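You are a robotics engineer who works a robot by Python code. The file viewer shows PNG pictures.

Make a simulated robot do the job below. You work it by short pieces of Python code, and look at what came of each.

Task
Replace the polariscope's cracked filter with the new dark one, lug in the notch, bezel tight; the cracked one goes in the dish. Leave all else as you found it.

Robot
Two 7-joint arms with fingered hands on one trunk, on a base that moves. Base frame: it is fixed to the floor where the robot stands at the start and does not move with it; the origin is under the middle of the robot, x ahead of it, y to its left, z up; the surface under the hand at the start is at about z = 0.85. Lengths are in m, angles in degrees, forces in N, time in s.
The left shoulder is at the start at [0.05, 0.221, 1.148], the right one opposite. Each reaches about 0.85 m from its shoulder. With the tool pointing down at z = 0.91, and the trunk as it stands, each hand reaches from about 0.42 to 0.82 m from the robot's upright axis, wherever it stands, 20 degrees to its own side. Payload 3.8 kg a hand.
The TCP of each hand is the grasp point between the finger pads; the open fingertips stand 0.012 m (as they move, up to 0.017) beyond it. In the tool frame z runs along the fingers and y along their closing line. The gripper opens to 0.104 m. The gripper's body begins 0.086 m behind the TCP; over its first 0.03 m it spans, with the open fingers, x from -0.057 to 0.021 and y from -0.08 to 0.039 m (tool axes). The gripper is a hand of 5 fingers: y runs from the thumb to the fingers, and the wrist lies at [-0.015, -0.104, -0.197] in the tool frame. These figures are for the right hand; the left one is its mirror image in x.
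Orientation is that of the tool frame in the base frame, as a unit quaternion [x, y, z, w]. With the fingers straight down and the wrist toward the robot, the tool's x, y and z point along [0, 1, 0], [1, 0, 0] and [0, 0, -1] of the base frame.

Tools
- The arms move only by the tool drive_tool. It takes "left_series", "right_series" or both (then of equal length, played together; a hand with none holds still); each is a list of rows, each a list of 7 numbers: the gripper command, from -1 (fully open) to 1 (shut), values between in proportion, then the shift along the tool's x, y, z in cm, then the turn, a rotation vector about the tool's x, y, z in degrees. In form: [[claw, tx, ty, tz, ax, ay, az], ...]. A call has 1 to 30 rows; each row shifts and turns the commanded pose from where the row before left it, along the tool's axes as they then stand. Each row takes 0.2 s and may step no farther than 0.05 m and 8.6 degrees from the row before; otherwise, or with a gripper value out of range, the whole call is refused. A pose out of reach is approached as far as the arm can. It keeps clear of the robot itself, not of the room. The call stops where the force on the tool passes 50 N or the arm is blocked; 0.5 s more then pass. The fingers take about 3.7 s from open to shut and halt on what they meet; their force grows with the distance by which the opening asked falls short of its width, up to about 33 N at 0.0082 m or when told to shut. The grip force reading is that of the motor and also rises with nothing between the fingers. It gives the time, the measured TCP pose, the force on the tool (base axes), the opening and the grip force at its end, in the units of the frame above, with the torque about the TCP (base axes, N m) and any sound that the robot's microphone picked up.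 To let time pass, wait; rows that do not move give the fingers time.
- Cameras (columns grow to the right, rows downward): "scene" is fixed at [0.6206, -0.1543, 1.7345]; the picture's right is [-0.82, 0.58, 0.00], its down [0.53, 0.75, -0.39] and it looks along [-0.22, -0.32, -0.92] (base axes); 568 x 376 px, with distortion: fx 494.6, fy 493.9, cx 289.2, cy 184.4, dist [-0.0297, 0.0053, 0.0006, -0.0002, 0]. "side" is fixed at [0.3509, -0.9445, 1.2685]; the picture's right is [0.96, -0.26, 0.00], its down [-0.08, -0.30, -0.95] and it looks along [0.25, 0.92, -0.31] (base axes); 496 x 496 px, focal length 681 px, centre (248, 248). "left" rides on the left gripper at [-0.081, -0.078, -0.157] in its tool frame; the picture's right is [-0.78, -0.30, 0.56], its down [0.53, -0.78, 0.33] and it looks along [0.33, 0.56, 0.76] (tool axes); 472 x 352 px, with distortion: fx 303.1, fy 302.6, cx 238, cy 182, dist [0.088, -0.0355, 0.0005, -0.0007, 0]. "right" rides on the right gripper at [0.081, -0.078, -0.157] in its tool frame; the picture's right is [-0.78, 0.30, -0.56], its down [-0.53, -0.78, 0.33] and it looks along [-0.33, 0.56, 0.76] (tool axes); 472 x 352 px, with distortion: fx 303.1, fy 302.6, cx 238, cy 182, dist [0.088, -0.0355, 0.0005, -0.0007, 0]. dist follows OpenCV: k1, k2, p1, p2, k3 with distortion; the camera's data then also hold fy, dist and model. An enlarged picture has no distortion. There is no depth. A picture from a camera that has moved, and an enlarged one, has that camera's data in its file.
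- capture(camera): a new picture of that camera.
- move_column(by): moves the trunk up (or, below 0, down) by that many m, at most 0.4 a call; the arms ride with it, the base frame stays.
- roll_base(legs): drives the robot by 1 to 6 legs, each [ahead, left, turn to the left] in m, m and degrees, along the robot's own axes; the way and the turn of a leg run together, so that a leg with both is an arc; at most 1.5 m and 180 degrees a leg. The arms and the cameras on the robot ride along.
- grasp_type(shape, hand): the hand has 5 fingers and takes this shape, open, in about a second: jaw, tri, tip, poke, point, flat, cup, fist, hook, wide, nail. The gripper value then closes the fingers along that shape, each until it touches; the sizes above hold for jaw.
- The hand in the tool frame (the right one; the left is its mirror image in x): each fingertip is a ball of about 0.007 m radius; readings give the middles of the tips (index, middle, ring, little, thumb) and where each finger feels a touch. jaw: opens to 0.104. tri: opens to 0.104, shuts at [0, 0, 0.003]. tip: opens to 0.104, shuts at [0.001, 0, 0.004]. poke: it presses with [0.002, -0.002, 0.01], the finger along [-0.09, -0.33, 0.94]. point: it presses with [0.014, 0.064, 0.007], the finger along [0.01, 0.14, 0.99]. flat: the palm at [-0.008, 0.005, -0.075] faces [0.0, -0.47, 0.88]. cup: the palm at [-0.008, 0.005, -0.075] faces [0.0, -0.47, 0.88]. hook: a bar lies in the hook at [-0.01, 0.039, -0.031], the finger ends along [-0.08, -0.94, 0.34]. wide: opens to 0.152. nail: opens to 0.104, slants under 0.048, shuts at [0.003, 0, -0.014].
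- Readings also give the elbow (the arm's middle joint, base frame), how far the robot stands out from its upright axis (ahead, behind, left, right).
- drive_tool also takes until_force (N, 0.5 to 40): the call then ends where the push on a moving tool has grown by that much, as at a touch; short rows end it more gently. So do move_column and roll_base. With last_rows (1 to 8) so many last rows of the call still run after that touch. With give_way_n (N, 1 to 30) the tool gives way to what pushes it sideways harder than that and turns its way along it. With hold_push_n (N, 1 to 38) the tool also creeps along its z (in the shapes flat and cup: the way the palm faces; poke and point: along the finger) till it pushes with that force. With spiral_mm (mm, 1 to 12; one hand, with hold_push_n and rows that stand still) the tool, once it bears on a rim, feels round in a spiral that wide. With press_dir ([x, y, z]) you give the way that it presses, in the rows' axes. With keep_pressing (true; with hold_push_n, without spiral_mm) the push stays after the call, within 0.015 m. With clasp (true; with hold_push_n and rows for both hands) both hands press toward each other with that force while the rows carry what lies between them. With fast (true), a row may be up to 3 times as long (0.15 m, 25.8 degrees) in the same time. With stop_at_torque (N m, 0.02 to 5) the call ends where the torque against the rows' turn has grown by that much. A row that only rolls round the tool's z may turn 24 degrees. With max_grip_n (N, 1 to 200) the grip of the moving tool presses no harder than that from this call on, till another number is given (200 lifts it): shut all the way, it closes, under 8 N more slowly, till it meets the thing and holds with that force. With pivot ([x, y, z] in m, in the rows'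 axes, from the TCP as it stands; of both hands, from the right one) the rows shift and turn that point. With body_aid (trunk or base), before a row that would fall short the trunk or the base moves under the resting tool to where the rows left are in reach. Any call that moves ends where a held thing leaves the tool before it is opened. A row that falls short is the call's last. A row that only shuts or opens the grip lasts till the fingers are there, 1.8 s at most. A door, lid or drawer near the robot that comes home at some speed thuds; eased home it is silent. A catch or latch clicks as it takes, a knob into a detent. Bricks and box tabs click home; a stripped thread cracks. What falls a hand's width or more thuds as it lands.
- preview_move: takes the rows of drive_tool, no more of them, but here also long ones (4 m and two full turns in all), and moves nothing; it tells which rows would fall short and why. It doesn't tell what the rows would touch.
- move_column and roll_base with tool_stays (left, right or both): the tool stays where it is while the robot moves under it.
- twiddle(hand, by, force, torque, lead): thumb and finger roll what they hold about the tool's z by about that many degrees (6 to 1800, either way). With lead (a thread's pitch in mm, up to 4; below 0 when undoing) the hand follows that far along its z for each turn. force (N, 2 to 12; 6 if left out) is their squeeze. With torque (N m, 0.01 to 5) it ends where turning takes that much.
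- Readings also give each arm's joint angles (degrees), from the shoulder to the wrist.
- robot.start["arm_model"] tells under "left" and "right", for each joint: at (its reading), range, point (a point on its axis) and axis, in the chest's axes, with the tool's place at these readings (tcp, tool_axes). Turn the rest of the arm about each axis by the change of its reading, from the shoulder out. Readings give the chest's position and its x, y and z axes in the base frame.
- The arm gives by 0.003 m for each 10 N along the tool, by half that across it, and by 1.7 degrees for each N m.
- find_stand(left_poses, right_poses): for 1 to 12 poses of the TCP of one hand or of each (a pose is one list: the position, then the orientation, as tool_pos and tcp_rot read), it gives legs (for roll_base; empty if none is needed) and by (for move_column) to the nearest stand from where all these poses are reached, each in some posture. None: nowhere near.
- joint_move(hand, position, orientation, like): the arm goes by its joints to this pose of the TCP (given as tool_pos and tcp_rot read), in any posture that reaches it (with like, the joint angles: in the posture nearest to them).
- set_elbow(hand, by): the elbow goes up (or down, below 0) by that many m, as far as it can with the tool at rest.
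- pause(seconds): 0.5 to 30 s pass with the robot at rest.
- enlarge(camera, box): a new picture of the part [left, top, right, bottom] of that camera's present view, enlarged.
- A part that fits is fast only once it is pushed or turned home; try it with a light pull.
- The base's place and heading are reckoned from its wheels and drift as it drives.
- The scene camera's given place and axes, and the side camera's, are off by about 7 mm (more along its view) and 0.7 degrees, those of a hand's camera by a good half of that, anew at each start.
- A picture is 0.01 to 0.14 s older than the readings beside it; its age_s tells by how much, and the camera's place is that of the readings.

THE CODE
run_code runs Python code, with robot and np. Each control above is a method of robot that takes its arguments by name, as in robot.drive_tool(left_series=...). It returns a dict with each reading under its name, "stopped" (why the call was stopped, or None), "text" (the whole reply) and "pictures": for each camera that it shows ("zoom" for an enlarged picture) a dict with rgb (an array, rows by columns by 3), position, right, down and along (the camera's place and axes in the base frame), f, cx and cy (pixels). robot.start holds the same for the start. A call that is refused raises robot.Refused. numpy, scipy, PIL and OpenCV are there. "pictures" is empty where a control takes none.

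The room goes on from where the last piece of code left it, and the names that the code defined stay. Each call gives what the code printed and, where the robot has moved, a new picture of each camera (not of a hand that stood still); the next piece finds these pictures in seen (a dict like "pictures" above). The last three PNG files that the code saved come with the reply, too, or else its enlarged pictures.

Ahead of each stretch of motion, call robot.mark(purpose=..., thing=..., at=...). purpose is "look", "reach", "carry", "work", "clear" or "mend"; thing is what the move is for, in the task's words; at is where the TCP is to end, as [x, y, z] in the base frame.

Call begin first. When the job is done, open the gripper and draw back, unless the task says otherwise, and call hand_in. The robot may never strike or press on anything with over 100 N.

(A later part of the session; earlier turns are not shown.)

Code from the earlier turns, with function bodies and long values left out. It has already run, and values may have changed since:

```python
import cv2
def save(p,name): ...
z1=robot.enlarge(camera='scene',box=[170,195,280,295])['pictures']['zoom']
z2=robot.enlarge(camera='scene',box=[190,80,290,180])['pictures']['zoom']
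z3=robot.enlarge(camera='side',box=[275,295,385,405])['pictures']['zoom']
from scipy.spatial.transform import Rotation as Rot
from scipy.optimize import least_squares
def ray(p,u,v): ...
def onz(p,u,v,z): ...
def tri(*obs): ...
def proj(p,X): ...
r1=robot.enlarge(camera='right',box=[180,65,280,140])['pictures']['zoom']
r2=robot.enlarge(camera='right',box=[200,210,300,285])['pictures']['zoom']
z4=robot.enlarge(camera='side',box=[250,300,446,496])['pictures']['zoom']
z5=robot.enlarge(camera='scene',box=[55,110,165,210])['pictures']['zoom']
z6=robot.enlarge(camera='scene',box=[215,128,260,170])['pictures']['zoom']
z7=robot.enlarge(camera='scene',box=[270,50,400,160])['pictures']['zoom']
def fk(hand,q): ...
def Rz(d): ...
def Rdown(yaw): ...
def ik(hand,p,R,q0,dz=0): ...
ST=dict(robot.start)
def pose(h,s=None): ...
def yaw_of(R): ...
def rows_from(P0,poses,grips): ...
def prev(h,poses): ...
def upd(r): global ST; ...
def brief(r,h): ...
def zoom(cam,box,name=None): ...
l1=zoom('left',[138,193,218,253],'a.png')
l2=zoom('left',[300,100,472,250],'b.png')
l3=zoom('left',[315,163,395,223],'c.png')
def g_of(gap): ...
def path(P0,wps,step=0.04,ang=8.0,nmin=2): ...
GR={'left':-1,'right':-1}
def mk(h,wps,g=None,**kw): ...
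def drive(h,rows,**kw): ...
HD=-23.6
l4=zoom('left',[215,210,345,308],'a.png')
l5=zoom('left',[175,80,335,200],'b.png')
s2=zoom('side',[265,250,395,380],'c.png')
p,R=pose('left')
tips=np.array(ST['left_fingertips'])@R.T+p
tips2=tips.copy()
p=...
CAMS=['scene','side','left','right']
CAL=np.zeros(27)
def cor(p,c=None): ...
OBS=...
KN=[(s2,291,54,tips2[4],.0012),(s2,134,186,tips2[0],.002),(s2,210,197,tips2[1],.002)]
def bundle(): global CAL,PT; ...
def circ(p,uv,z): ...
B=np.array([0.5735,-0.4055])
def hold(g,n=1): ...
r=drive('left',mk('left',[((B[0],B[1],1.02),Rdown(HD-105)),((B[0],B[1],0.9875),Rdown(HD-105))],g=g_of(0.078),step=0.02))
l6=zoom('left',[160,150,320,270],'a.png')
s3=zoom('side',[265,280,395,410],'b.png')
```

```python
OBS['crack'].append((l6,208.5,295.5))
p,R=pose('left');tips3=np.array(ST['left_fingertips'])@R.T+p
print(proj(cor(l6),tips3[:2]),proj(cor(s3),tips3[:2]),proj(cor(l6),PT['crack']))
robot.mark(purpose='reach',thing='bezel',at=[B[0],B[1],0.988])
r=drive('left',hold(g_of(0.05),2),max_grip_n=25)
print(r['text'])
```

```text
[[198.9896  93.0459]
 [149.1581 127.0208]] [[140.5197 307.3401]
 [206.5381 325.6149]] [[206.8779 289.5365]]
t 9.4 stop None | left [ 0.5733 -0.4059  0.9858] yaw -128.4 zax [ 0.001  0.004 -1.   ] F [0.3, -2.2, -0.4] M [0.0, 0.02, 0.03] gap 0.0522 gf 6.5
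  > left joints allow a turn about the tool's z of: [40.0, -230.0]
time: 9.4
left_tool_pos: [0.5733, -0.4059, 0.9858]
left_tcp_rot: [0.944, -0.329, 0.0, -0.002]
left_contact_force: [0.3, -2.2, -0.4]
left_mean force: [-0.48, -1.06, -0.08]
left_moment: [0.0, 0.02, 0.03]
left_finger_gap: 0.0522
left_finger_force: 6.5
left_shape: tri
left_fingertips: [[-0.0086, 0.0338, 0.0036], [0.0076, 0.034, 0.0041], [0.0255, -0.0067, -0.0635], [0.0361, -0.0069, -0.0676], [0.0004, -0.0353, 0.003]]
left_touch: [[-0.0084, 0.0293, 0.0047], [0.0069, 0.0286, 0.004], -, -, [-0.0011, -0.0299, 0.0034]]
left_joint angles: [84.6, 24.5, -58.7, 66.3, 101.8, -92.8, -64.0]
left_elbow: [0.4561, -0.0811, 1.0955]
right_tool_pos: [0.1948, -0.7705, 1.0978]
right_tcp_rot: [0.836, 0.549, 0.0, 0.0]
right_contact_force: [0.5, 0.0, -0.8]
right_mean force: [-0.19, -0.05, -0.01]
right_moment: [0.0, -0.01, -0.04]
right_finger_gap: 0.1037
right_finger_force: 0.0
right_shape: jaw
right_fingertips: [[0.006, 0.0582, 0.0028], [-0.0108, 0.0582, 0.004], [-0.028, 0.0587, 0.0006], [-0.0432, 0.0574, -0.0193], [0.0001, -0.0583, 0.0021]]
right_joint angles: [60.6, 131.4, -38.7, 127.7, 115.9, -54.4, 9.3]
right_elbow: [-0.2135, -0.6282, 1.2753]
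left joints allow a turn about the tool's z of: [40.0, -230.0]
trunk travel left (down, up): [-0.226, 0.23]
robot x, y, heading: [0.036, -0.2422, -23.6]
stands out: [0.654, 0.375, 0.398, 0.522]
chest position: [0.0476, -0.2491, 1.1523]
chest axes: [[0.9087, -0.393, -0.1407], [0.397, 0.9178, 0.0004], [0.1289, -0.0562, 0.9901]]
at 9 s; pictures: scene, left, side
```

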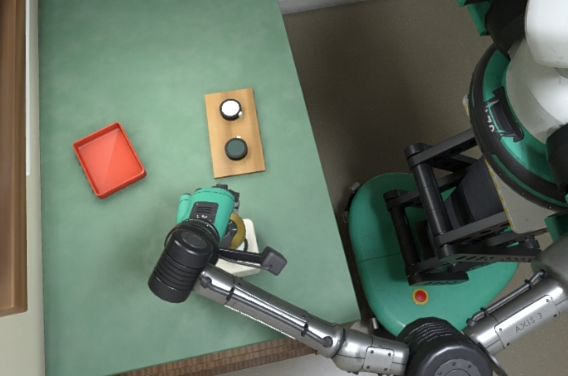

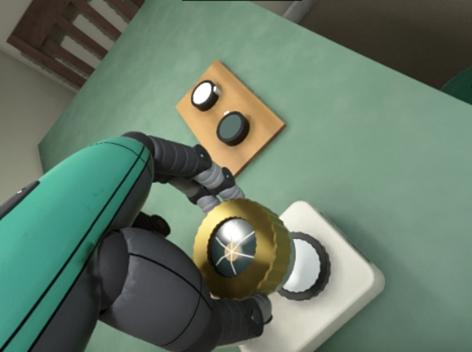

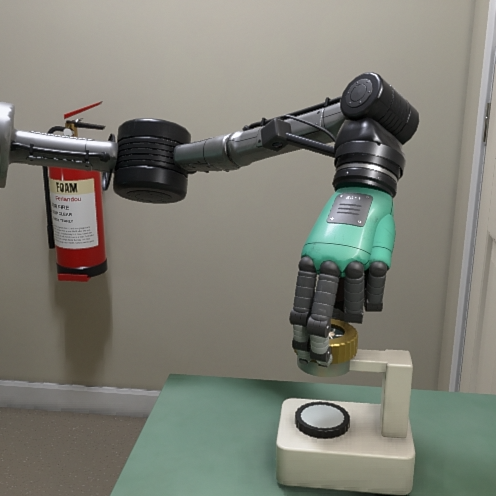

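```python
robot.mark(purpose='work',thing='bezel',at=[B[0],B[1],0.986])
r=drive('left',hold(1,1)+[[1,0,0,0,0,0,-5]]*3,max_grip_n=25)
print(r['left_touch'],r['left_fingertips'])
s4=zoom('side',[250,300,446,496],'b.png');l7=zoom('left',[160,180,320,300],'a.png')
```

```text
t 10.6 stop None | left [ 0.5728 -0.4056  0.9855] yaw -114.2 zax [-0.     0.008 -1.   ] F [-1.5, -2.4, 0.0] M [-0.05, 0.04, -0.2] gap 0.0456 gf 25.0
  > left joints allow a turn about the tool's z of: [60.0, -220.0]
[[-0.0074, 0.0298, 0.0041], [0.0072, 0.0286, 0.0035], None, None, [0.0014, -0.0309, 0.0036]] [[-0.0092, 0.0321, 0.004], [0.0076, 0.0335, 0.0042], [0.0252, -0.0044, -0.0646], [0.0371, -0.0063, -0.0702], [0.0025, -0.0343, 0.0029]]
at 11 s; pictures: scene, left, side, b.png, a.png
```

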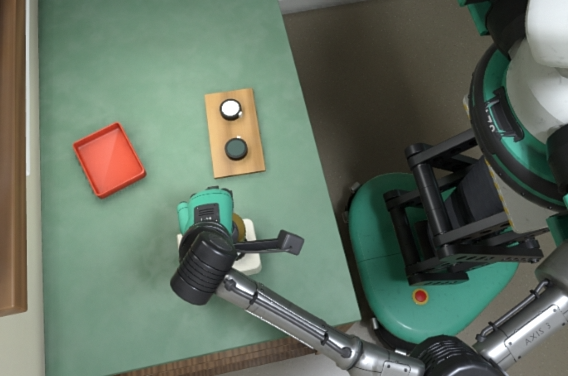

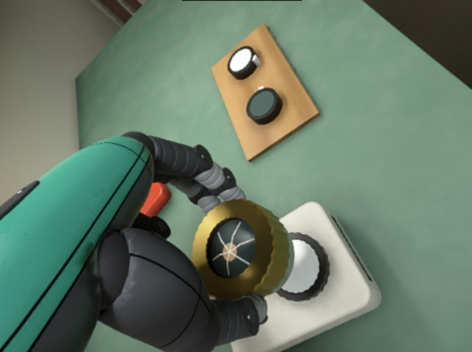

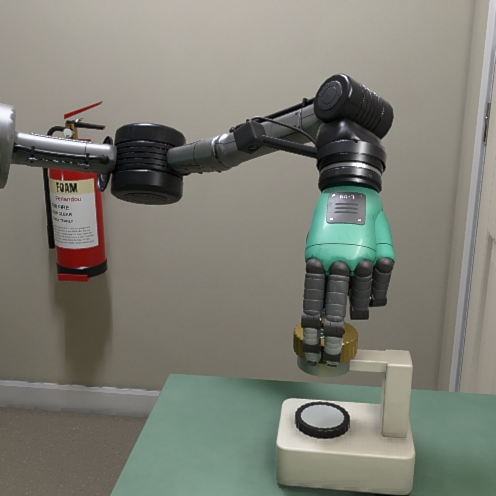

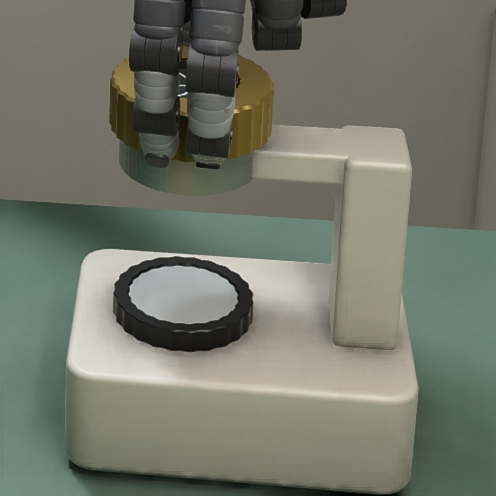

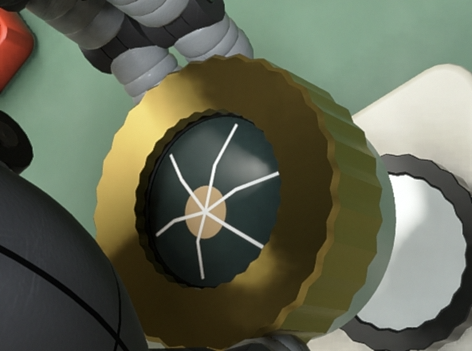

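```python
OBS['crack'].append((l7,205,211))
def turn(g,deg,dz=0,per=20):
    n=int(np.ceil(abs(deg)/per))
    return [[g,0,0,-dz*100/n,0,0,-deg/n]]*n
r=drive('left',turn(1,48,0.0004,per=8),stop_at_torque=0.6)
print(r['left_touch'],r['left_fingertips'])
s5=zoom('side',[250,300,446,496],'b.png');l8=zoom('left',[160,180,320,300],'a.png')
```

```text
t 12.8 stop None | left [ 0.5749 -0.4067  0.9872] yaw -65.3 zax [ 0.005  0.005 -1.   ] F [1.3, 0.4, -0.8] M [0.06, 0.02, 0.05] gap 0.046 gf 25.7
  > left joints allow a turn about the tool's z of: [100.0, -170.0]
[[-0.0082, 0.0286, 0.005], [0.0075, 0.0278, 0.005], None, None, [-0.0022, -0.0302, 0.0035]] [[-0.0092, 0.0335, 0.0033], [0.0082, 0.0321, 0.0047], [0.0252, -0.0044, -0.0646], [0.0371, -0.0063, -0.0702], [-0.0024, -0.0343, 0.0023]]
at 13 s; pictures: scene, left, side, b.png, a.png
```

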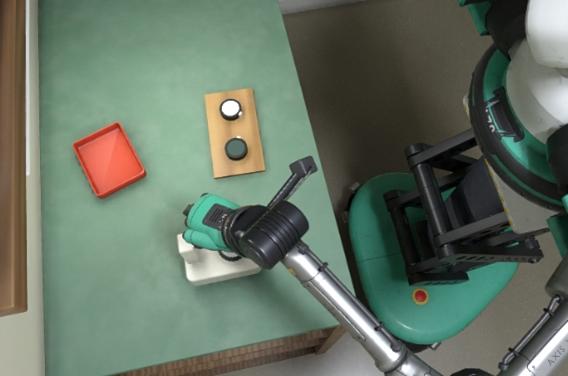

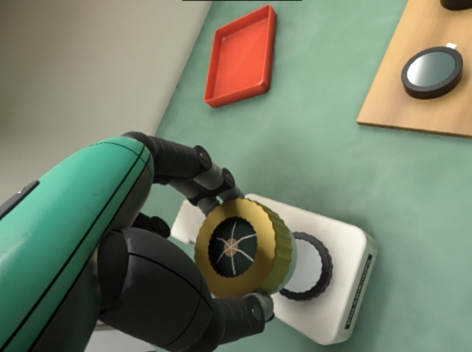

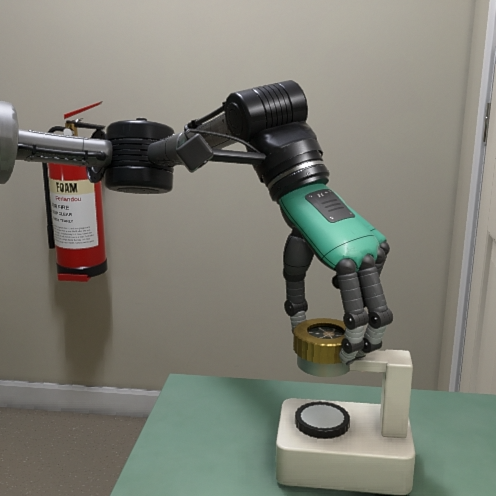

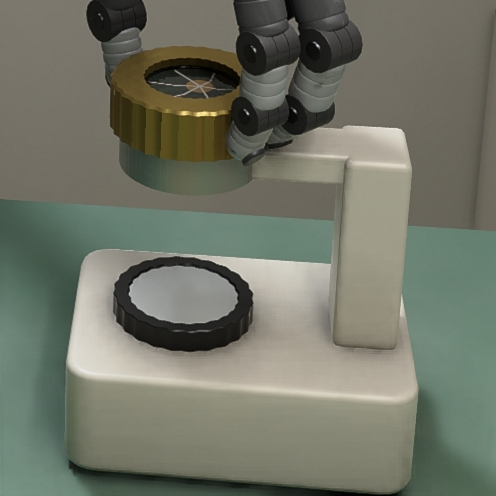

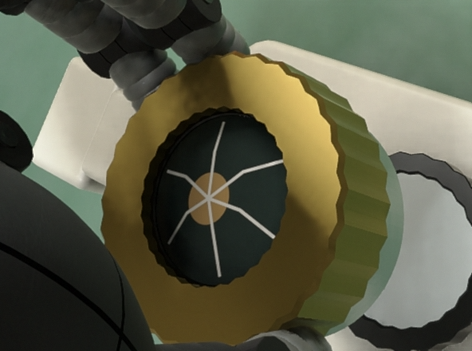

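```python
OBS['crack'].append((l8,209.5,198.5))
rows=turn(1,117,0.001,per=15)
t=robot.preview_move(left_series=rows)['text'];print(t)
if 'every row' in t:
    r=drive('left',rows,stop_at_torque=0.6)
    print(r['left_touch'],r['left_fingertips'],r['left_joint angles'],r['left_elbow'])
    s6=zoom('side',[275,295,385,405],'b.png');l9=zoom('left',[160,180,320,300],'a.png')
```

```text
every row is in reach
left fingertips at the last pose, as now bent (base frame): [[0.601, -0.386, 0.985], [0.586, -0.375, 0.985], [0.551, -0.394, 1.054], [0.54, -0.388, 1.059], [0.554, -0.434, 0.986]]
t 14.8 stop None | left [ 0.5726 -0.4056  0.9874] yaw 51.7 zax [ 0.004  0.005 -1.   ] F [-3.1, 2.8, -1.7] M [-0.06, 0.08, -0.04] gap 0.0458 gf 25.5
  > left joints allow a turn about the tool's z of: [220.0, -50.0]
[[-0.008, 0.0275, 0.004], [0.0067, 0.0275, 0.0041], None, None, [0.001, -0.0298, 0.0032]] [[-0.0097, 0.032, 0.0039], [0.0082, 0.0321, 0.0047], [0.0252, -0.0044, -0.0646], [0.0371, -0.0063, -0.0702], [0.0008, -0.0349, 0.0031]] [106.4, 10.8, -95.3, 74.6, 72.2, -115.6, 132.4] [0.4442, -0.1514, 1.1876]
at 15 s; pictures: scene, left, side, b.png, a.png
```

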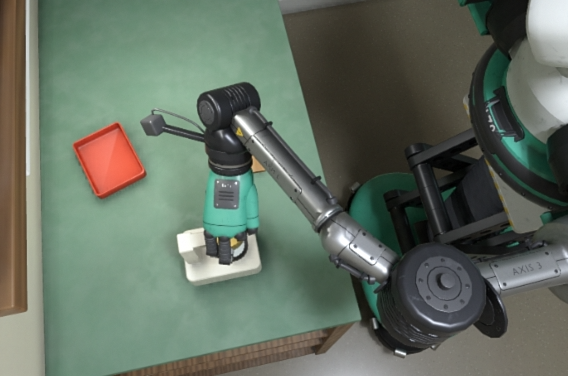

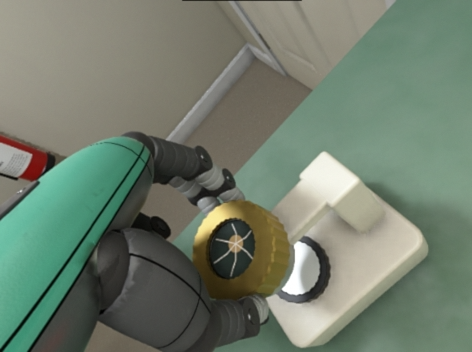

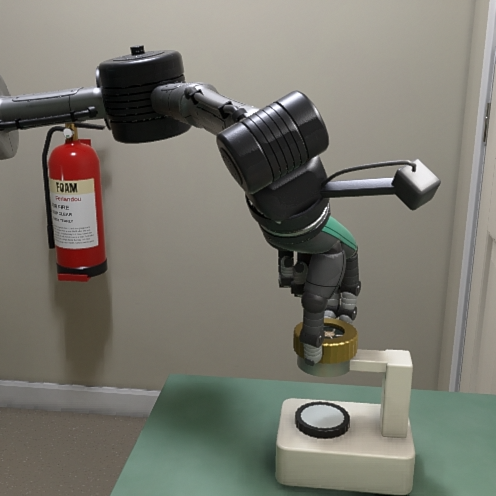

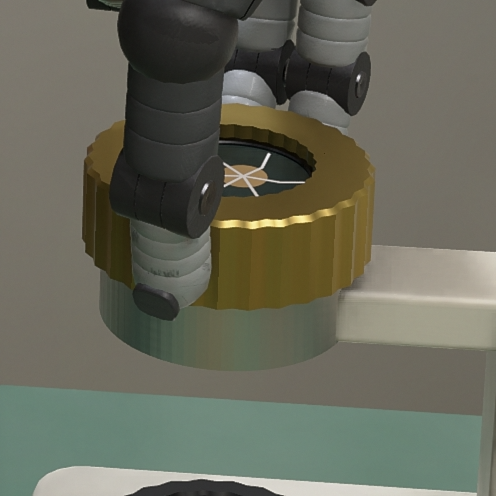

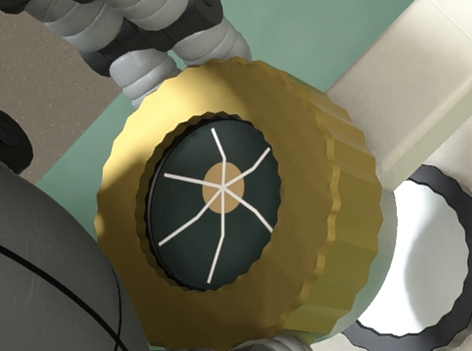

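```python
OBS['crack'].append((l9,223.5,187.5))
def rise(p,ref=z3):
    # bezel lower edge against the barrel, side camera
    out=[]
    for q in (ref,p):
        a=q['rgb'].astype(float);m=(a[...,0]-a[...,2])/(a[...,0]+a[...,2]+1)
        e=[]
        for u in range(225,320,3):
            c=m[240:345,u-1:u+2].mean(1);g=-np.gradient(c);i=np.argmax(g);w=g[max(i-2,0):i+3].clip(0);e.append(240+np.sum(w*np.arange(max(i-2,0),max(i-2,0)+len(w)))/w.sum())
        out.append(np.array(e))
    return np.median(out[0]-out[1])/3072.4*0.622/0.88*1000
print('rise mm',rise(s6))
go=g_of(0.074)
robot.mark(purpose='work',thing='bezel',at=[B[0],B[1],0.989])
r=drive('left',hold(go)+turn(go,-180,0.0,per=22.5)+hold(1),max_grip_n=18)
print(r['left_touch'])
r=drive('left',turn(1,180,0.0015,per=18),stop_at_torque=0.6)
print(r['left_touch'])
s7=zoom('side',[275,295,385,405],'b.png');l10=zoom('left',[160,180,320,300],'a.png');print('rise mm',rise(s7))
```

```text
rise mm 0.5228646156366681
t 21.3 stop None | left [ 0.5735 -0.4071  0.9891] yaw -128.5 zax [-0.001  0.003 -1.   ] F [-0.8, -1.5, -0.2] M [0.01, -0.03, 0.03] gap 0.05 gf 18.1
  > left joints allow a turn about the tool's z of: [40.0, -230.0]
[[-0.0081, 0.0286, 0.0036], [0.0072, 0.0289, 0.0039], None, None, [0.0, -0.0297, 0.0025]]
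t 24.0 stop None | left [ 0.5724 -0.4052  0.9893] yaw 51.6 zax [ 0.006  0.004 -1.   ] F [-2.8, 0.5, 0.0] M [-0.08, 0.09, -0.02] gap 0.0488 gf 18.0
  > left joints allow a turn about the tool's z of: [220.0, -50.0]
[[-0.0085, 0.0276, 0.0039], [0.0067, 0.0289, 0.0044], None, None, [0.0002, -0.0314, 0.0032]]
rise mm 1.0368172059442071
at 24 s; pictures: scene, left, side, b.png, a.png
```

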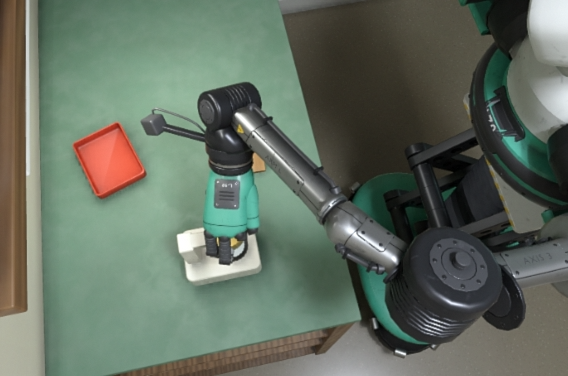

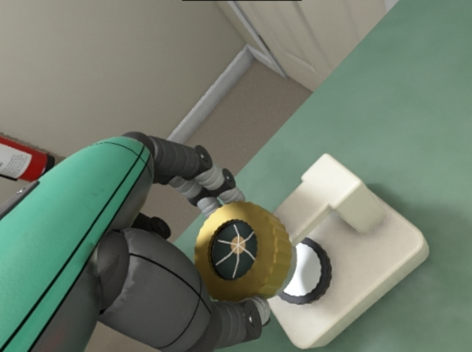

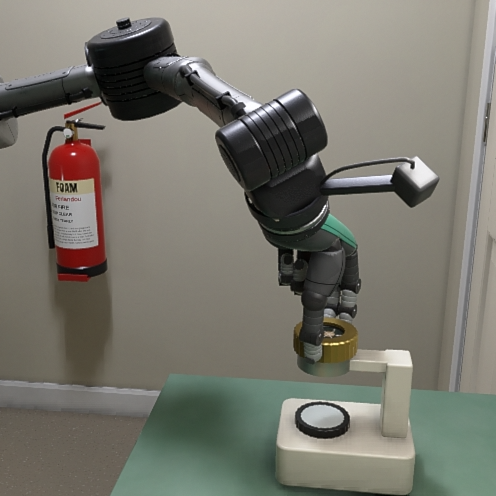

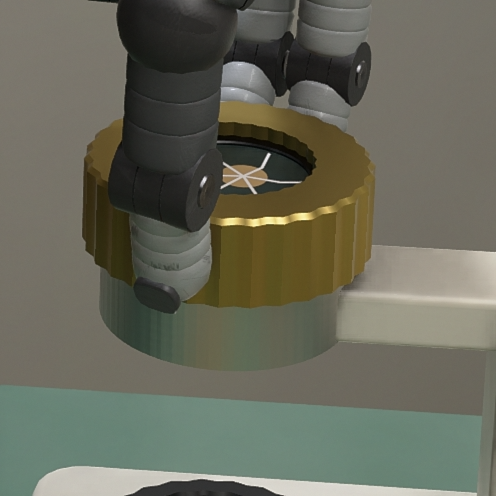

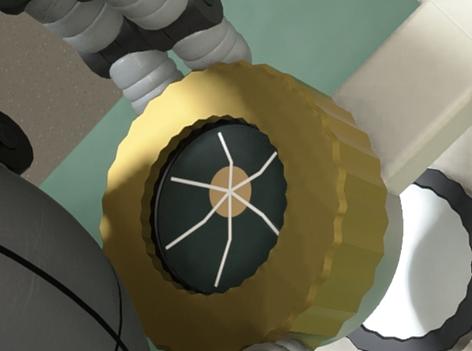

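```python
OBS['crack'].append((l10,230,192))
r=drive('left',[[1,0,0,-0.1,0,0,0]]*2)
s7=zoom('side',[275,295,385,405],'b.png');print('rise mm',rise(s7))
```

```text
t 24.5 stop None | left [ 0.5724 -0.4052  0.9894] yaw 51.6 zax [ 0.004  0.005 -1.   ] F [-3.8, 1.0, -2.1] M [-0.07, 0.1, 0.01] gap 0.0488 gf 18.3
  > left joints allow a turn about the tool's z of: [220.0, -50.0]
rise mm 1.028266705223992
at 25 s; pictures: scene, side, b.png
```

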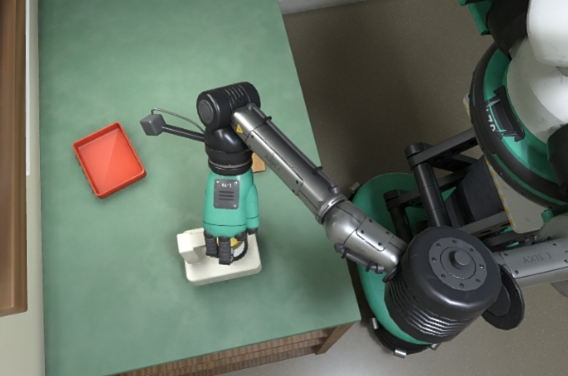

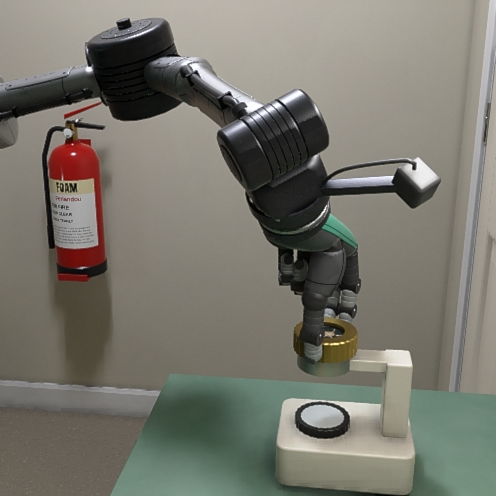

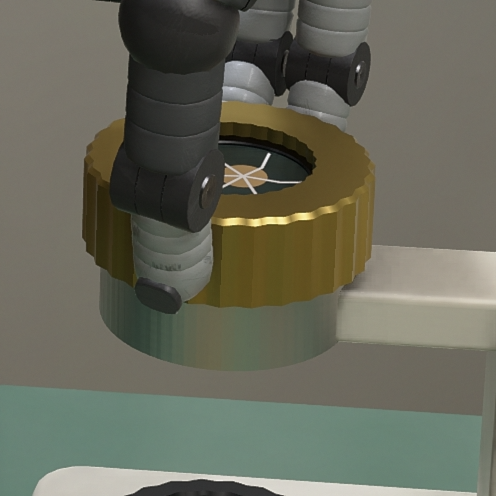

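```python
def unstroke():
    r=drive('left',[[go,0,0,0.2,0,0,0]]+turn(go,-180,-0.0017,per=22.5)+hold(1),max_grip_n=18)
    r=drive('left',turn(1,180,0.004,per=18),stop_at_torque=0.6)
    print(r['left_touch'],r['left_joint angles'],r['left_elbow'])
    s=zoom('side',[275,295,385,405],'b.png');x=rise(s);print('rise mm',x);return x
unstroke()
```

```text
t 28.5 stop None | left [ 0.5735 -0.407   0.9896] yaw -128.6 zax [ 0.003  0.003 -1.   ] F [0.2, -1.5, -0.4] M [0.05, -0.02, 0.01] gap 0.0512 gf 18.1
  > left joints allow a turn about the tool's z of: [40.0, -230.0]
t 31.0 stop None | left [ 0.5735 -0.4055  0.9903] yaw 51.4 zax [ 0.003  0.003 -1.   ] F [-3.1, -0.5, -5.1] M [-0.05, 0.07, -0.06] gap 0.0496 gf 18.2
  > left joints allow a turn about the tool's z of: [220.0, -50.0]
[[-0.007, 0.0283, 0.0047], [0.0084, 0.0278, 0.0038], None, None, [0.001, -0.0294, 0.0031]] [114.6, 9.6, -106.1, 74.9, 83.0, -108.7, 133.7] [0.4352, -0.1568, 1.2235]
rise mm 1.5352191405576396
at 31 s; pictures: scene, side, b.png
```

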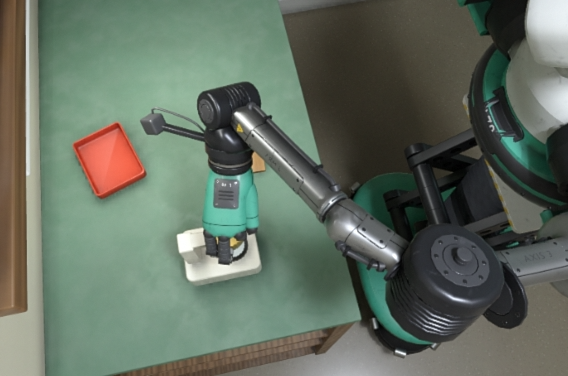

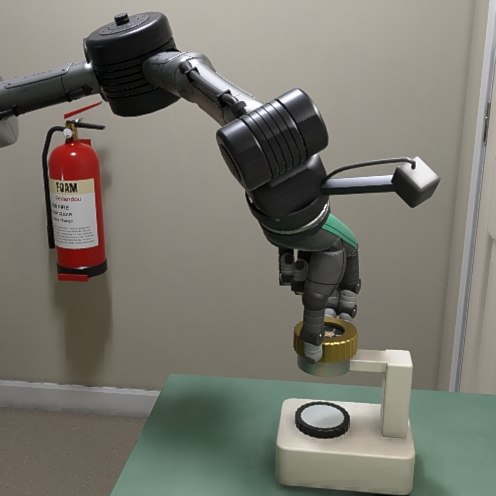

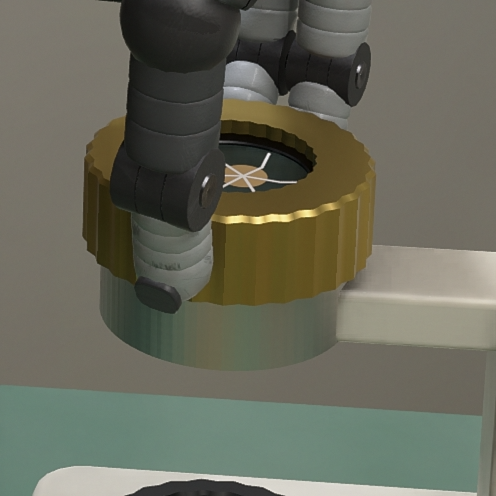

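```python
x=unstroke()
```

```text
t 35.0 stop None | left [ 0.5745 -0.4049  0.9888] yaw -128.4 zax [ 0. -0. -1.] F [-0.6, -1.5, 0.1] M [0.03, -0.02, 0.02] gap 0.0514 gf 17.7
  > left joints allow a turn about the tool's z of: [40.0, -230.0]
t 37.5 stop None | left [ 0.5722 -0.4056  0.9909] yaw 51.5 zax [ 0.009  0.001 -1.   ] F [-4.2, -1.0, -6.2] M [-0.09, 0.07, -0.03] gap 0.0496 gf 18.2
  > left joints allow a turn about the tool's z of: [220.0, -50.0]
[[-0.0078, 0.0282, 0.0036], [0.0083, 0.0286, 0.0038], None, None, [0.0013, -0.0303, 0.0026]] [114.3, 9.5, -106.5, 74.8, 83.1, -108.3, 134.0] [0.4374, -0.1553, 1.224]
rise mm 2.153384686981889
at 38 s; pictures: scene, side, b.png
```

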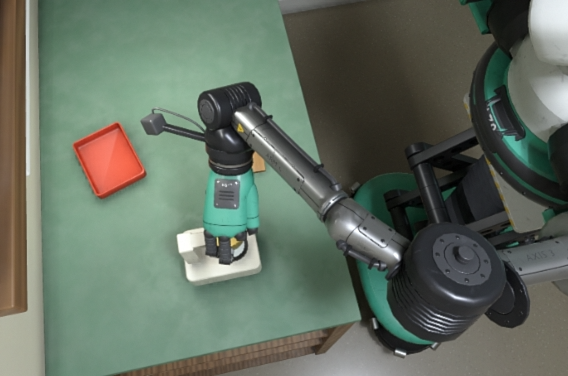

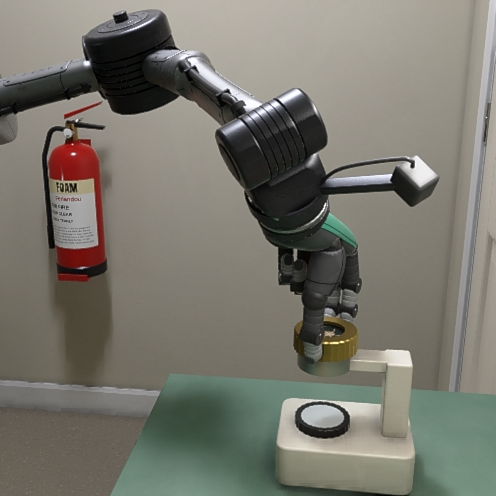

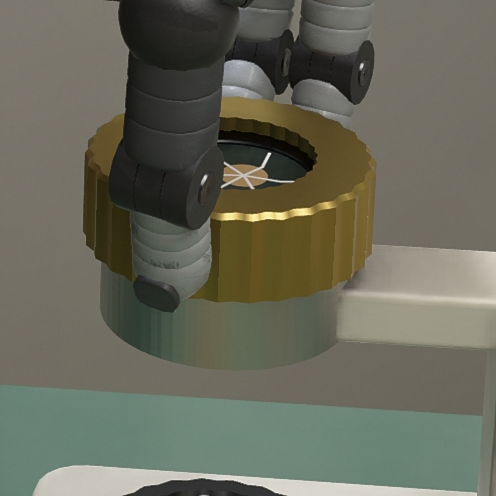

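```python
def shift(a,b,box):
    x0,y0,x1,y1=box
    A=cv2.GaussianBlur(cv2.cvtColor(a['rgb'],cv2.COLOR_RGB2GRAY).astype(np.float32),(0,0),1)[y0:y1,x0:x1];Bb=cv2.GaussianBlur(cv2.cvtColor(b['rgb'],cv2.COLOR_RGB2GRAY).astype(np.float32),(0,0),1)[y0:y1,x0:x1]
    W=np.eye(2,3,dtype=np.float32)
    try: cc,W=cv2.findTransformECC(A,Bb,W,cv2.MOTION_TRANSLATION,(3,100,1e-5))
    except Exception as e: return None
    return (W[:,2]/a['f']*0.66*1000).round(2)
def moved():
    s=zoom('side',[250,300,446,496],'c.png')
    print('instrument shift mm',shift(z4,s,(50,430,130,490)),shift(z4,s,(370,360,440,496)),shift(z4,s,(105,250,265,360)))
moved()
```

```text
instrument shift mm [-0.51 -0.17] [ 0.   -0.03] [ 0.02 -0.17]
at 38 s; pictures: c.png
```

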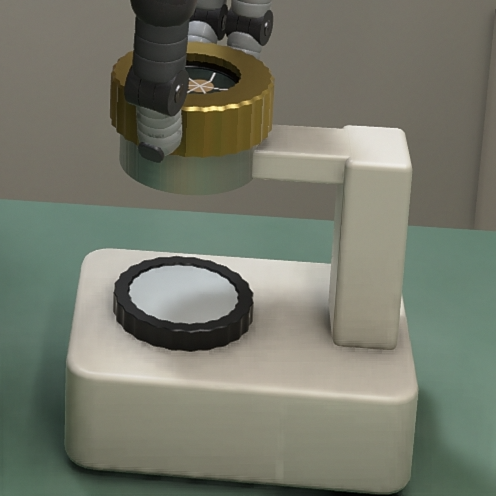

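```python
def wrow(h,g,d):
    return [g]+list(map(float,pose(h)[1].T@np.array(d)*100))+[0,0,0]
def unstroke(d0=(0,0,-0.0015),dn=-0.001,up=0.003):
    r=drive('left',[wrow('left',go,d0)]+turn(go,-180,dn,per=22.5)+hold(1),max_grip_n=18)
    r=drive('left',turn(1,180,up,per=18),stop_at_torque=0.6)
    print(r['left_touch'],r['left_joint angles'],r['left_elbow'])
    s=zoom('side',[275,295,385,405],'b.png');x=rise(s);print('rise mm',x);return x
x=unstroke((-0.0007,0,-0.0025),-0.0012);moved()
```

```text
t 41.8 stop None | left [ 0.5725 -0.4057  0.989 ] yaw -128.4 zax [ 0.002  0.006 -1.   ] F [-1.3, -0.9, 0.4] M [0.02, -0.03, -0.01] gap 0.051 gf 18.2
  > left joints allow a turn about the tool's z of: [50.0, -230.0]
t 44.3 stop None | left [ 0.5732 -0.4054  0.9908] yaw 51.7 zax [ 0.004  0.005 -1.   ] F [-0.9, 1.0, -6.2] M [-0.06, 0.07, -0.01] gap 0.0494 gf 17.9
  > left joints allow a turn about the tool's z of: [230.0, -50.0]
[[-0.0074, 0.0279, 0.0039], [0.0078, 0.028, 0.0045], None, None, [0.0, -0.0299, 0.0031]] [115.9, 9.0, -108.0, 74.5, 85.1, -107.7, 133.9] [0.4366, -0.1594, 1.2288]
rise mm 2.6062116351732607
instrument shift mm [-0.6  -0.09] [-0.03 -0.04] [-0.03 -0.09]
at 44 s; pictures: scene, side, b.png, c.png
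```

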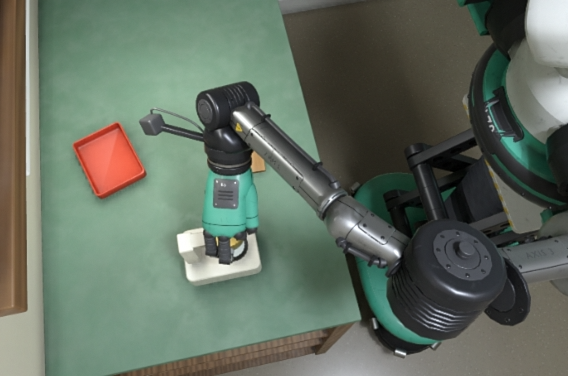

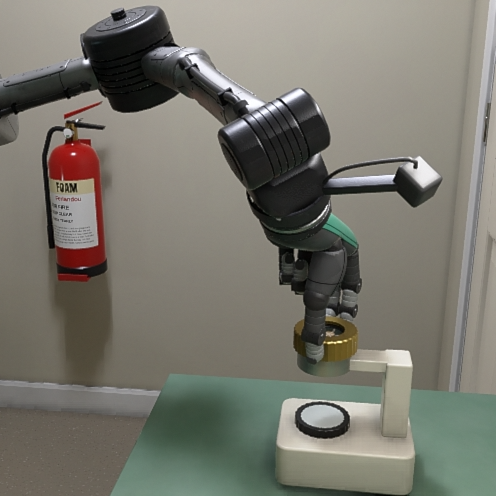

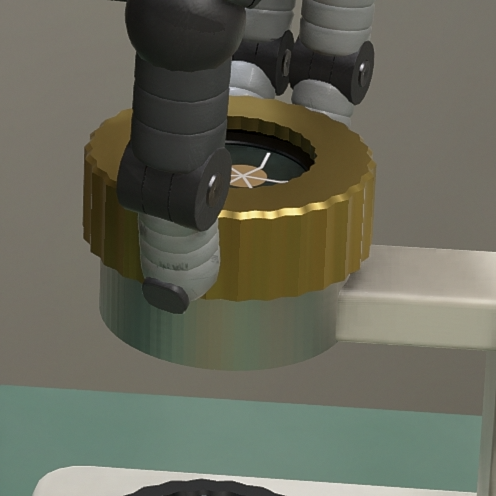

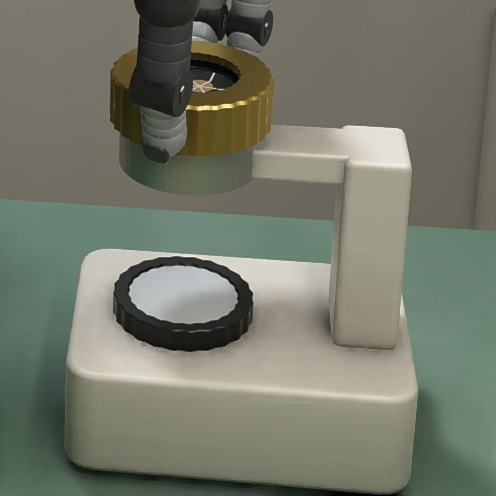

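```python
x=unstroke((0,0,-0.0015),-0.0005,0.0026);moved()
```

```text
t 48.5 stop None | left [ 0.5724 -0.406   0.9907] yaw -128.5 zax [ 0.004  0.005 -1.   ] F [-0.5, -1.8, -0.8] M [-0.02, 0.02, 0.01] gap 0.0509 gf 18.1
  > left joints allow a turn about the tool's z of: [40.0, -230.0]
t 51.0 stop None | left [ 0.5737 -0.4051  0.9911] yaw 51.7 zax [-0.001  0.004 -1.   ] F [-0.1, -1.0, -3.9] M [-0.03, 0.01, -0.02] gap 0.0487 gf 18.2
  > left joints allow a turn about the tool's z of: [220.0, -50.0]
[[-0.0082, 0.0274, 0.0046], [0.0073, 0.0277, 0.0037], None, None, [0.0008, -0.0308, 0.0036]] [114.0, 9.6, -105.1, 74.4, 82.4, -109.7, 133.6] [0.4367, -0.1543, 1.2223]
rise mm 3.0259109292684134
instrument shift mm [-0.48 -0.09] [-0.   -0.02] [-0.05 -0.1 ]
at 51 s; pictures: scene, side, b.png, c.png
```

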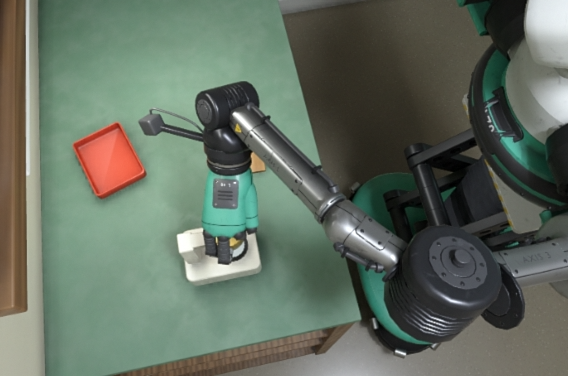

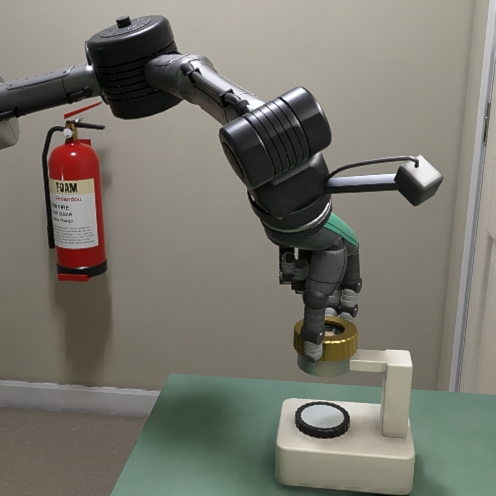

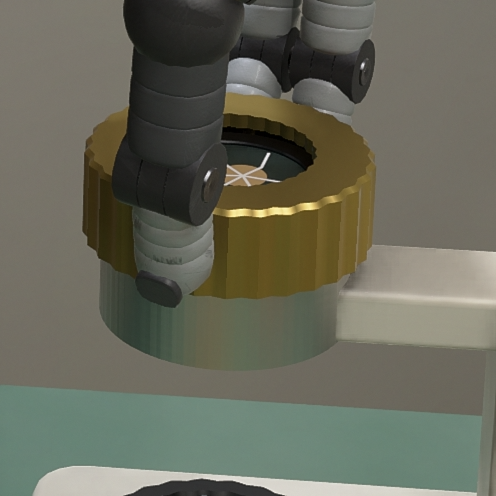

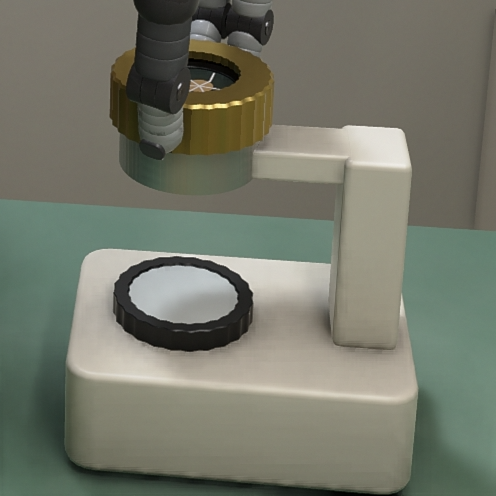

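```python
x=unstroke((0,0,-0.0015),-0.001,0.003);moved()
```

```text
t 55.5 stop None | left [ 0.5717 -0.405   0.9913] yaw -128.4 zax [ 0.004  0.005 -1.   ] F [0.1, -0.7, 0.3] M [0.02, 0.0, 0.03] gap 0.0515 gf 17.7
  > left joints allow a turn about the tool's z of: [40.0, -230.0]
t 58.0 stop None | left [ 0.5728 -0.4048  0.9941] yaw 51.4 zax [ 0.003  0.001 -1.   ] F [-0.9, -0.7, -0.4] M [-0.01, 0.0, 0.03] gap 0.0501 gf 18.0
  > left joints allow a turn about the tool's z of: [220.0, -50.0]
[[-0.0076, 0.0278, 0.0039], [0.0079, 0.0281, 0.004], None, None, [0.0002, -0.0299, 0.0028]] [114.2, 9.7, -105.4, 74.6, 82.6, -109.3, 133.4] [0.4413, -0.1568, 1.2246]
rise mm 5.71518929570799
instrument shift mm [-0.54 -0.1 ] [-0.01 -0.01] [-0.04 -0.1 ]
at 58 s; pictures: scene, side, b.png, c.png
```

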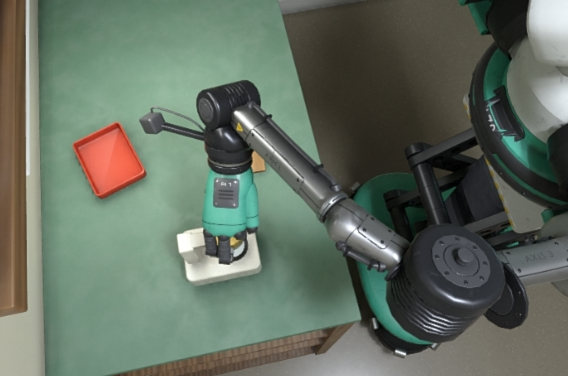

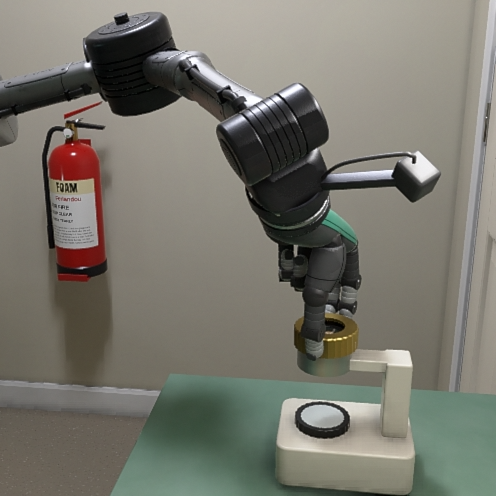

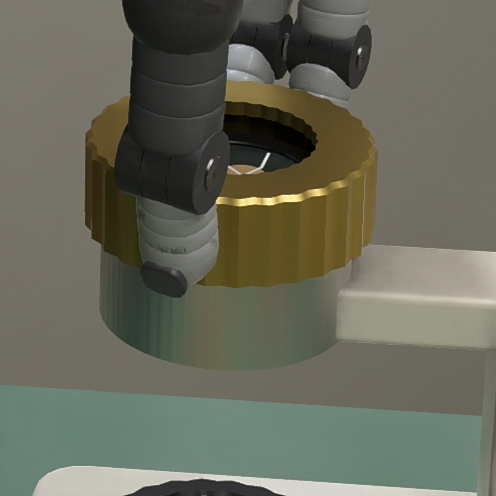

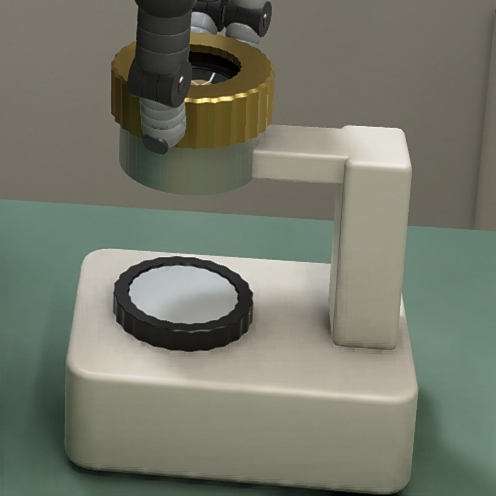

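```python
BEZ=pose('left');lref=zoom('left',[160,180,320,300])
robot.mark(purpose='carry',thing='bezel',at=[0.573,-0.405,1.05])
r=drive('left',[wrow('left',1,(0,0,d)) for d in (.003,.005,.006,.008,.012,.014,.008)])
l11=zoom('left',[215,215,345,313],'a.png');s8=zoom('side',[275,295,385,405],'b.png');c8=zoom('scene',[190,205,265,255],'c.png')
```

```text
t 59.9 stop None | left [ 0.5723 -0.4059  1.0502] yaw 51.2 zax [-0.002  0.005 -1.   ] F [-0.5, -0.5, -1.1] M [-0.01, -0.06, 0.01] gap 0.0496 gf 17.8
  > left joints allow a turn about the tool's z of: [220.0, -40.0]
at 60 s; pictures: scene, left, side, a.png, b.png, c.png
```

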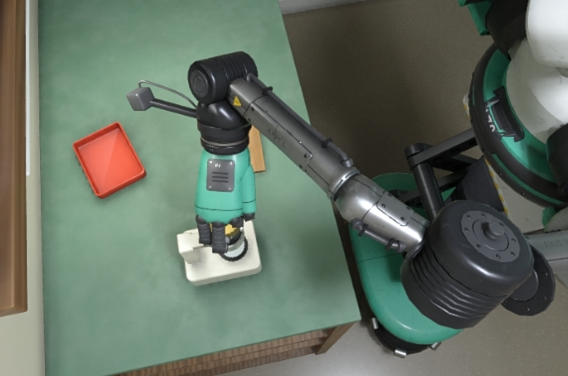

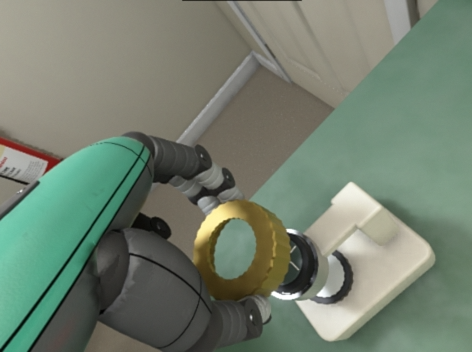

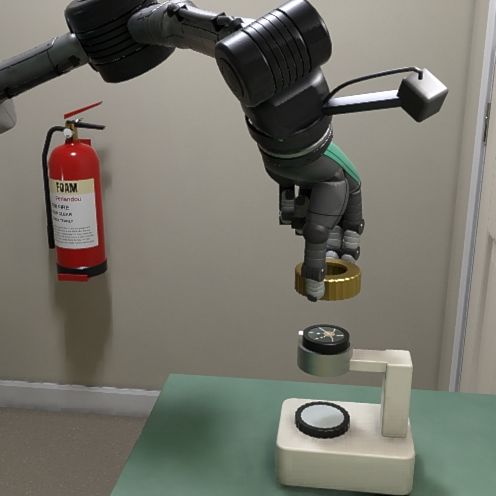

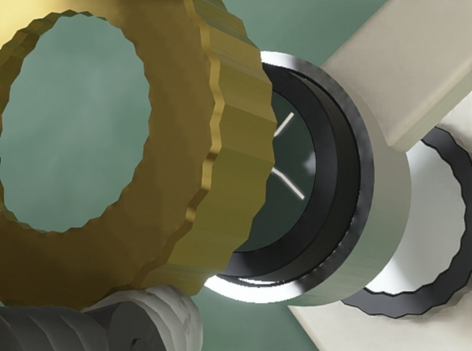

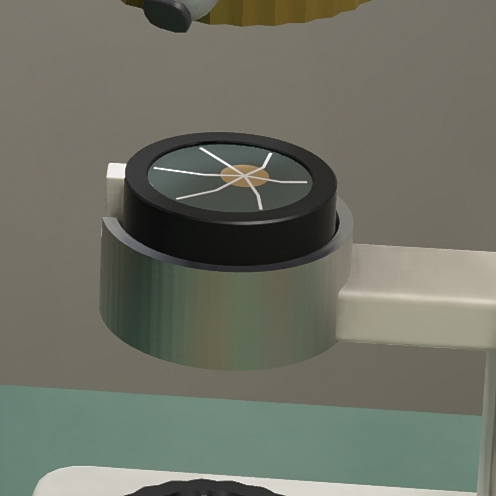

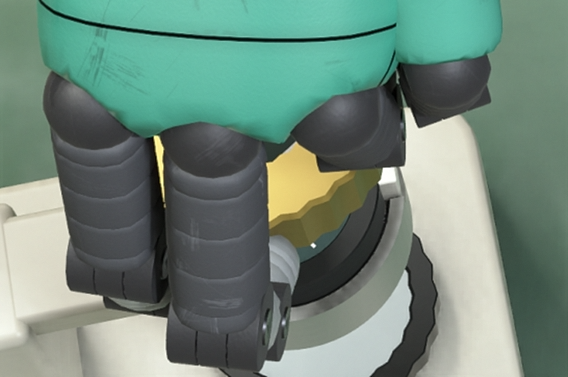

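```python
bundle()
for p_,u,v in OBS['crack']: 
    q=cor(p_);print(p_['cam'],((proj(q,PT['crack'])[0]-[u,v])/q['f']*np.linalg.norm(PT['crack']-q['position'])*1000).round(2))
l12=zoom('left',[160,180,320,300],'a.png');save(lref,'b.png')
LEFT=Rz(HD)[:,1];AHEAD=Rz(HD)[:,0]
park=np.array([0.5723,-0.4059,1.05])+0.28*LEFT
def both(lw,rw,gl,gr,lk={},rk={},delay=0):
    L=mk('left',lw,gl,**lk);R_=hold(gr,delay)+mk('right',rw,gr,**rk);n=max(len(L),len(R_))
    return L+hold(gl,n-len(L)),R_+hold(gr,n-len(R_))
Y2=HD+42
L,R_=both([(park,pose('left')[1])],[((B[0],B[1],1.04),Rdown(Y2))],1,g_of(0.065))
print(len(L),robot.preview_move(left_series=L,right_series=R_)['text'])
```

```text
crack [ 0.576  -0.4065  0.9908] [0.0002 0.0002 0.0012]
dark [ 0.4601 -0.575   0.8714] [0.0006 0.0006 0.0019]
white [ 0.4209 -0.6561  0.8716] [0.0008 0.001  0.002 ]
lug [ 0.4434 -0.591   0.872 ] [0.0007 0.0007 0.0019]
bA [ 0.5263 -0.5521  0.8552] [0.0007 0.0008 0.0022]
bB [ 0.4375 -0.5092  0.8548] [0.0007 0.0007 0.0022]
bC [ 0.4441 -0.7209  0.8576] [0.001  0.0015 0.0025]
bD [ 0.355  -0.6791  0.8561] [0.0019 0.003  0.004 ]
[[-0.0042 -0.002   0.0095 -0.0046 -0.0042  0.0045]
 [-0.0006  0.001  -0.0017 -0.004  -0.0002 -0.0026]
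 [ 0.0015 -0.007   0.0055 -0.0089  0.0027  0.003 ]
 [ 0.0021 -0.0009 -0.0059 -0.0002  0.0051 -0.0027]] [ 0.0001 -0.001  -0.0003] rms 0.46130811948062145 max 1.1991333904969081
scene [-0.21 -0.19]
side [0.26 0.1 ]
right [-0.13 -0.19]
left [ 0.21 -0.07]
left [0.58 0.48]
left [-0.11  0.01]
left [-0.03 -0.36]
left [ 0.37 -0.6 ]
left [-0.48  0.26]
left [-0.2  -0.58]
15 every row is in reach
left fingertips at the last pose, as now bent (base frame): [[0.711, -0.129, 1.046], [0.698, -0.118, 1.046], [0.661, -0.137, 1.116], [0.651, -0.13, 1.121], [0.662, -0.176, 1.047]]
right fingertips at the last pose, as now bent (base frame): [[0.624, -0.379, 1.037], [0.63, -0.395, 1.036], [0.636, -0.411, 1.04], [0.639, -0.426, 1.059], [0.515, -0.422, 1.038]]
at 60 s; pictures: scene, side, a.png, b.png
```

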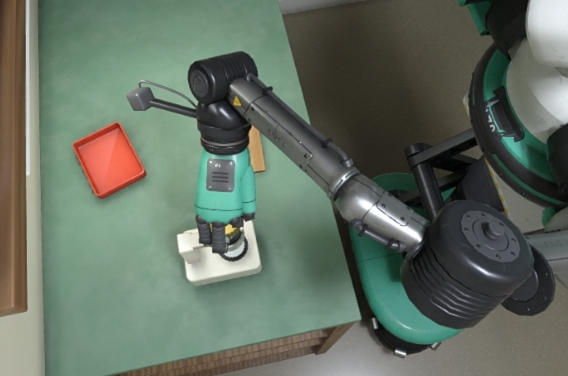

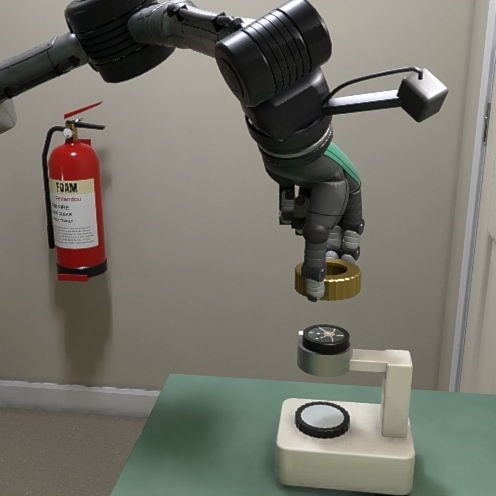

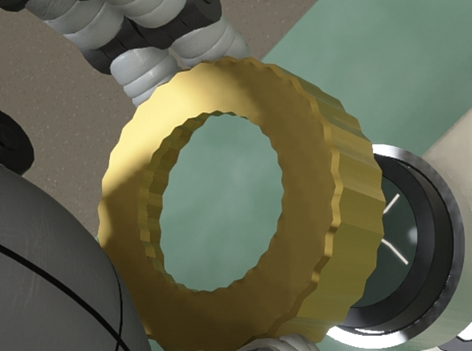

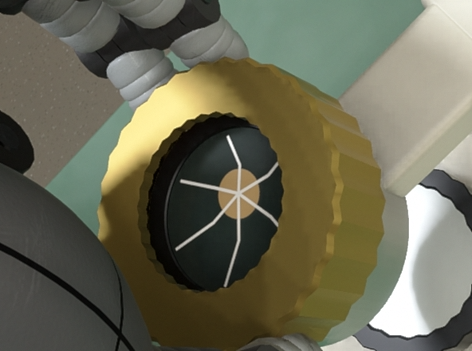

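```python
def drive2(L,R_,**kw):
    r=upd(robot.drive_tool(left_series=L,right_series=R_,**kw));GR['left']=L[-1][0];GR['right']=R_[-1][0];brief(r,'left');brief(r,'right')
    for l in r['text'].split('\n'):
        if not l.startswith(('time','left_','right_','trunk','robot x','stands','chest')): print('  >',l)
    return r
robot.mark(purpose='reach',thing='cracked filter',at=[B[0],B[1],0.993])
r=upd(robot.grasp_type(shape='tri',hand='right'))
L,R_=both([(park,pose('left')[1])],[((0.53,-0.45,1.062),Rdown(Y2-4)),((B[0],B[1],1.03),Rdown(Y2))],1,g_of(0.062),delay=1)
r=drive2(L,R_);print(r['right_fingertips'],r['right_joint angles'],r['right_elbow'])
r4=zoom('right',[140,200,270,298],'a.png');s9=zoom('side',[265,260,395,390],'b.png');c9=zoom('scene',[190,205,265,255],'c.png')
```

```text
t 65.0 stop None | left [ 0.6838 -0.1496  1.0505] yaw 51.2 zax [-0.002  0.005 -1.   ] F [-0.1, 0.8, -1.1] M [-0.01, 0.01, 0.01] gap 0.0496 gf 18.2
t 65.0 stop None | right [ 0.5696 -0.4039  1.029 ] yaw 18.2 zax [-0.001 -0.002 -1.   ] F [-0.2, 0.1, 0.1] M [0.02, 0.0, 0.0] gap 0.0612 gf 0.0
  > left joints allow a turn about the tool's z of: [190.0, -70.0]
  > right joints allow a turn about the tool's z of: [120.0, -80.0]
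[[0.0087, 0.0387, 0.0041], [-0.0093, 0.0383, 0.0044], [-0.0247, -0.0075, -0.0562], [-0.0358, -0.0077, -0.0618], [-0.0007, -0.0391, 0.0037]] [81.7, 14.2, -56.6, 88.1, 57.4, -83.1, 20.3] [0.2345, -0.6197, 1.0854]
at 65 s; pictures: scene, right, left, side, a.png, b.png, c.png
```

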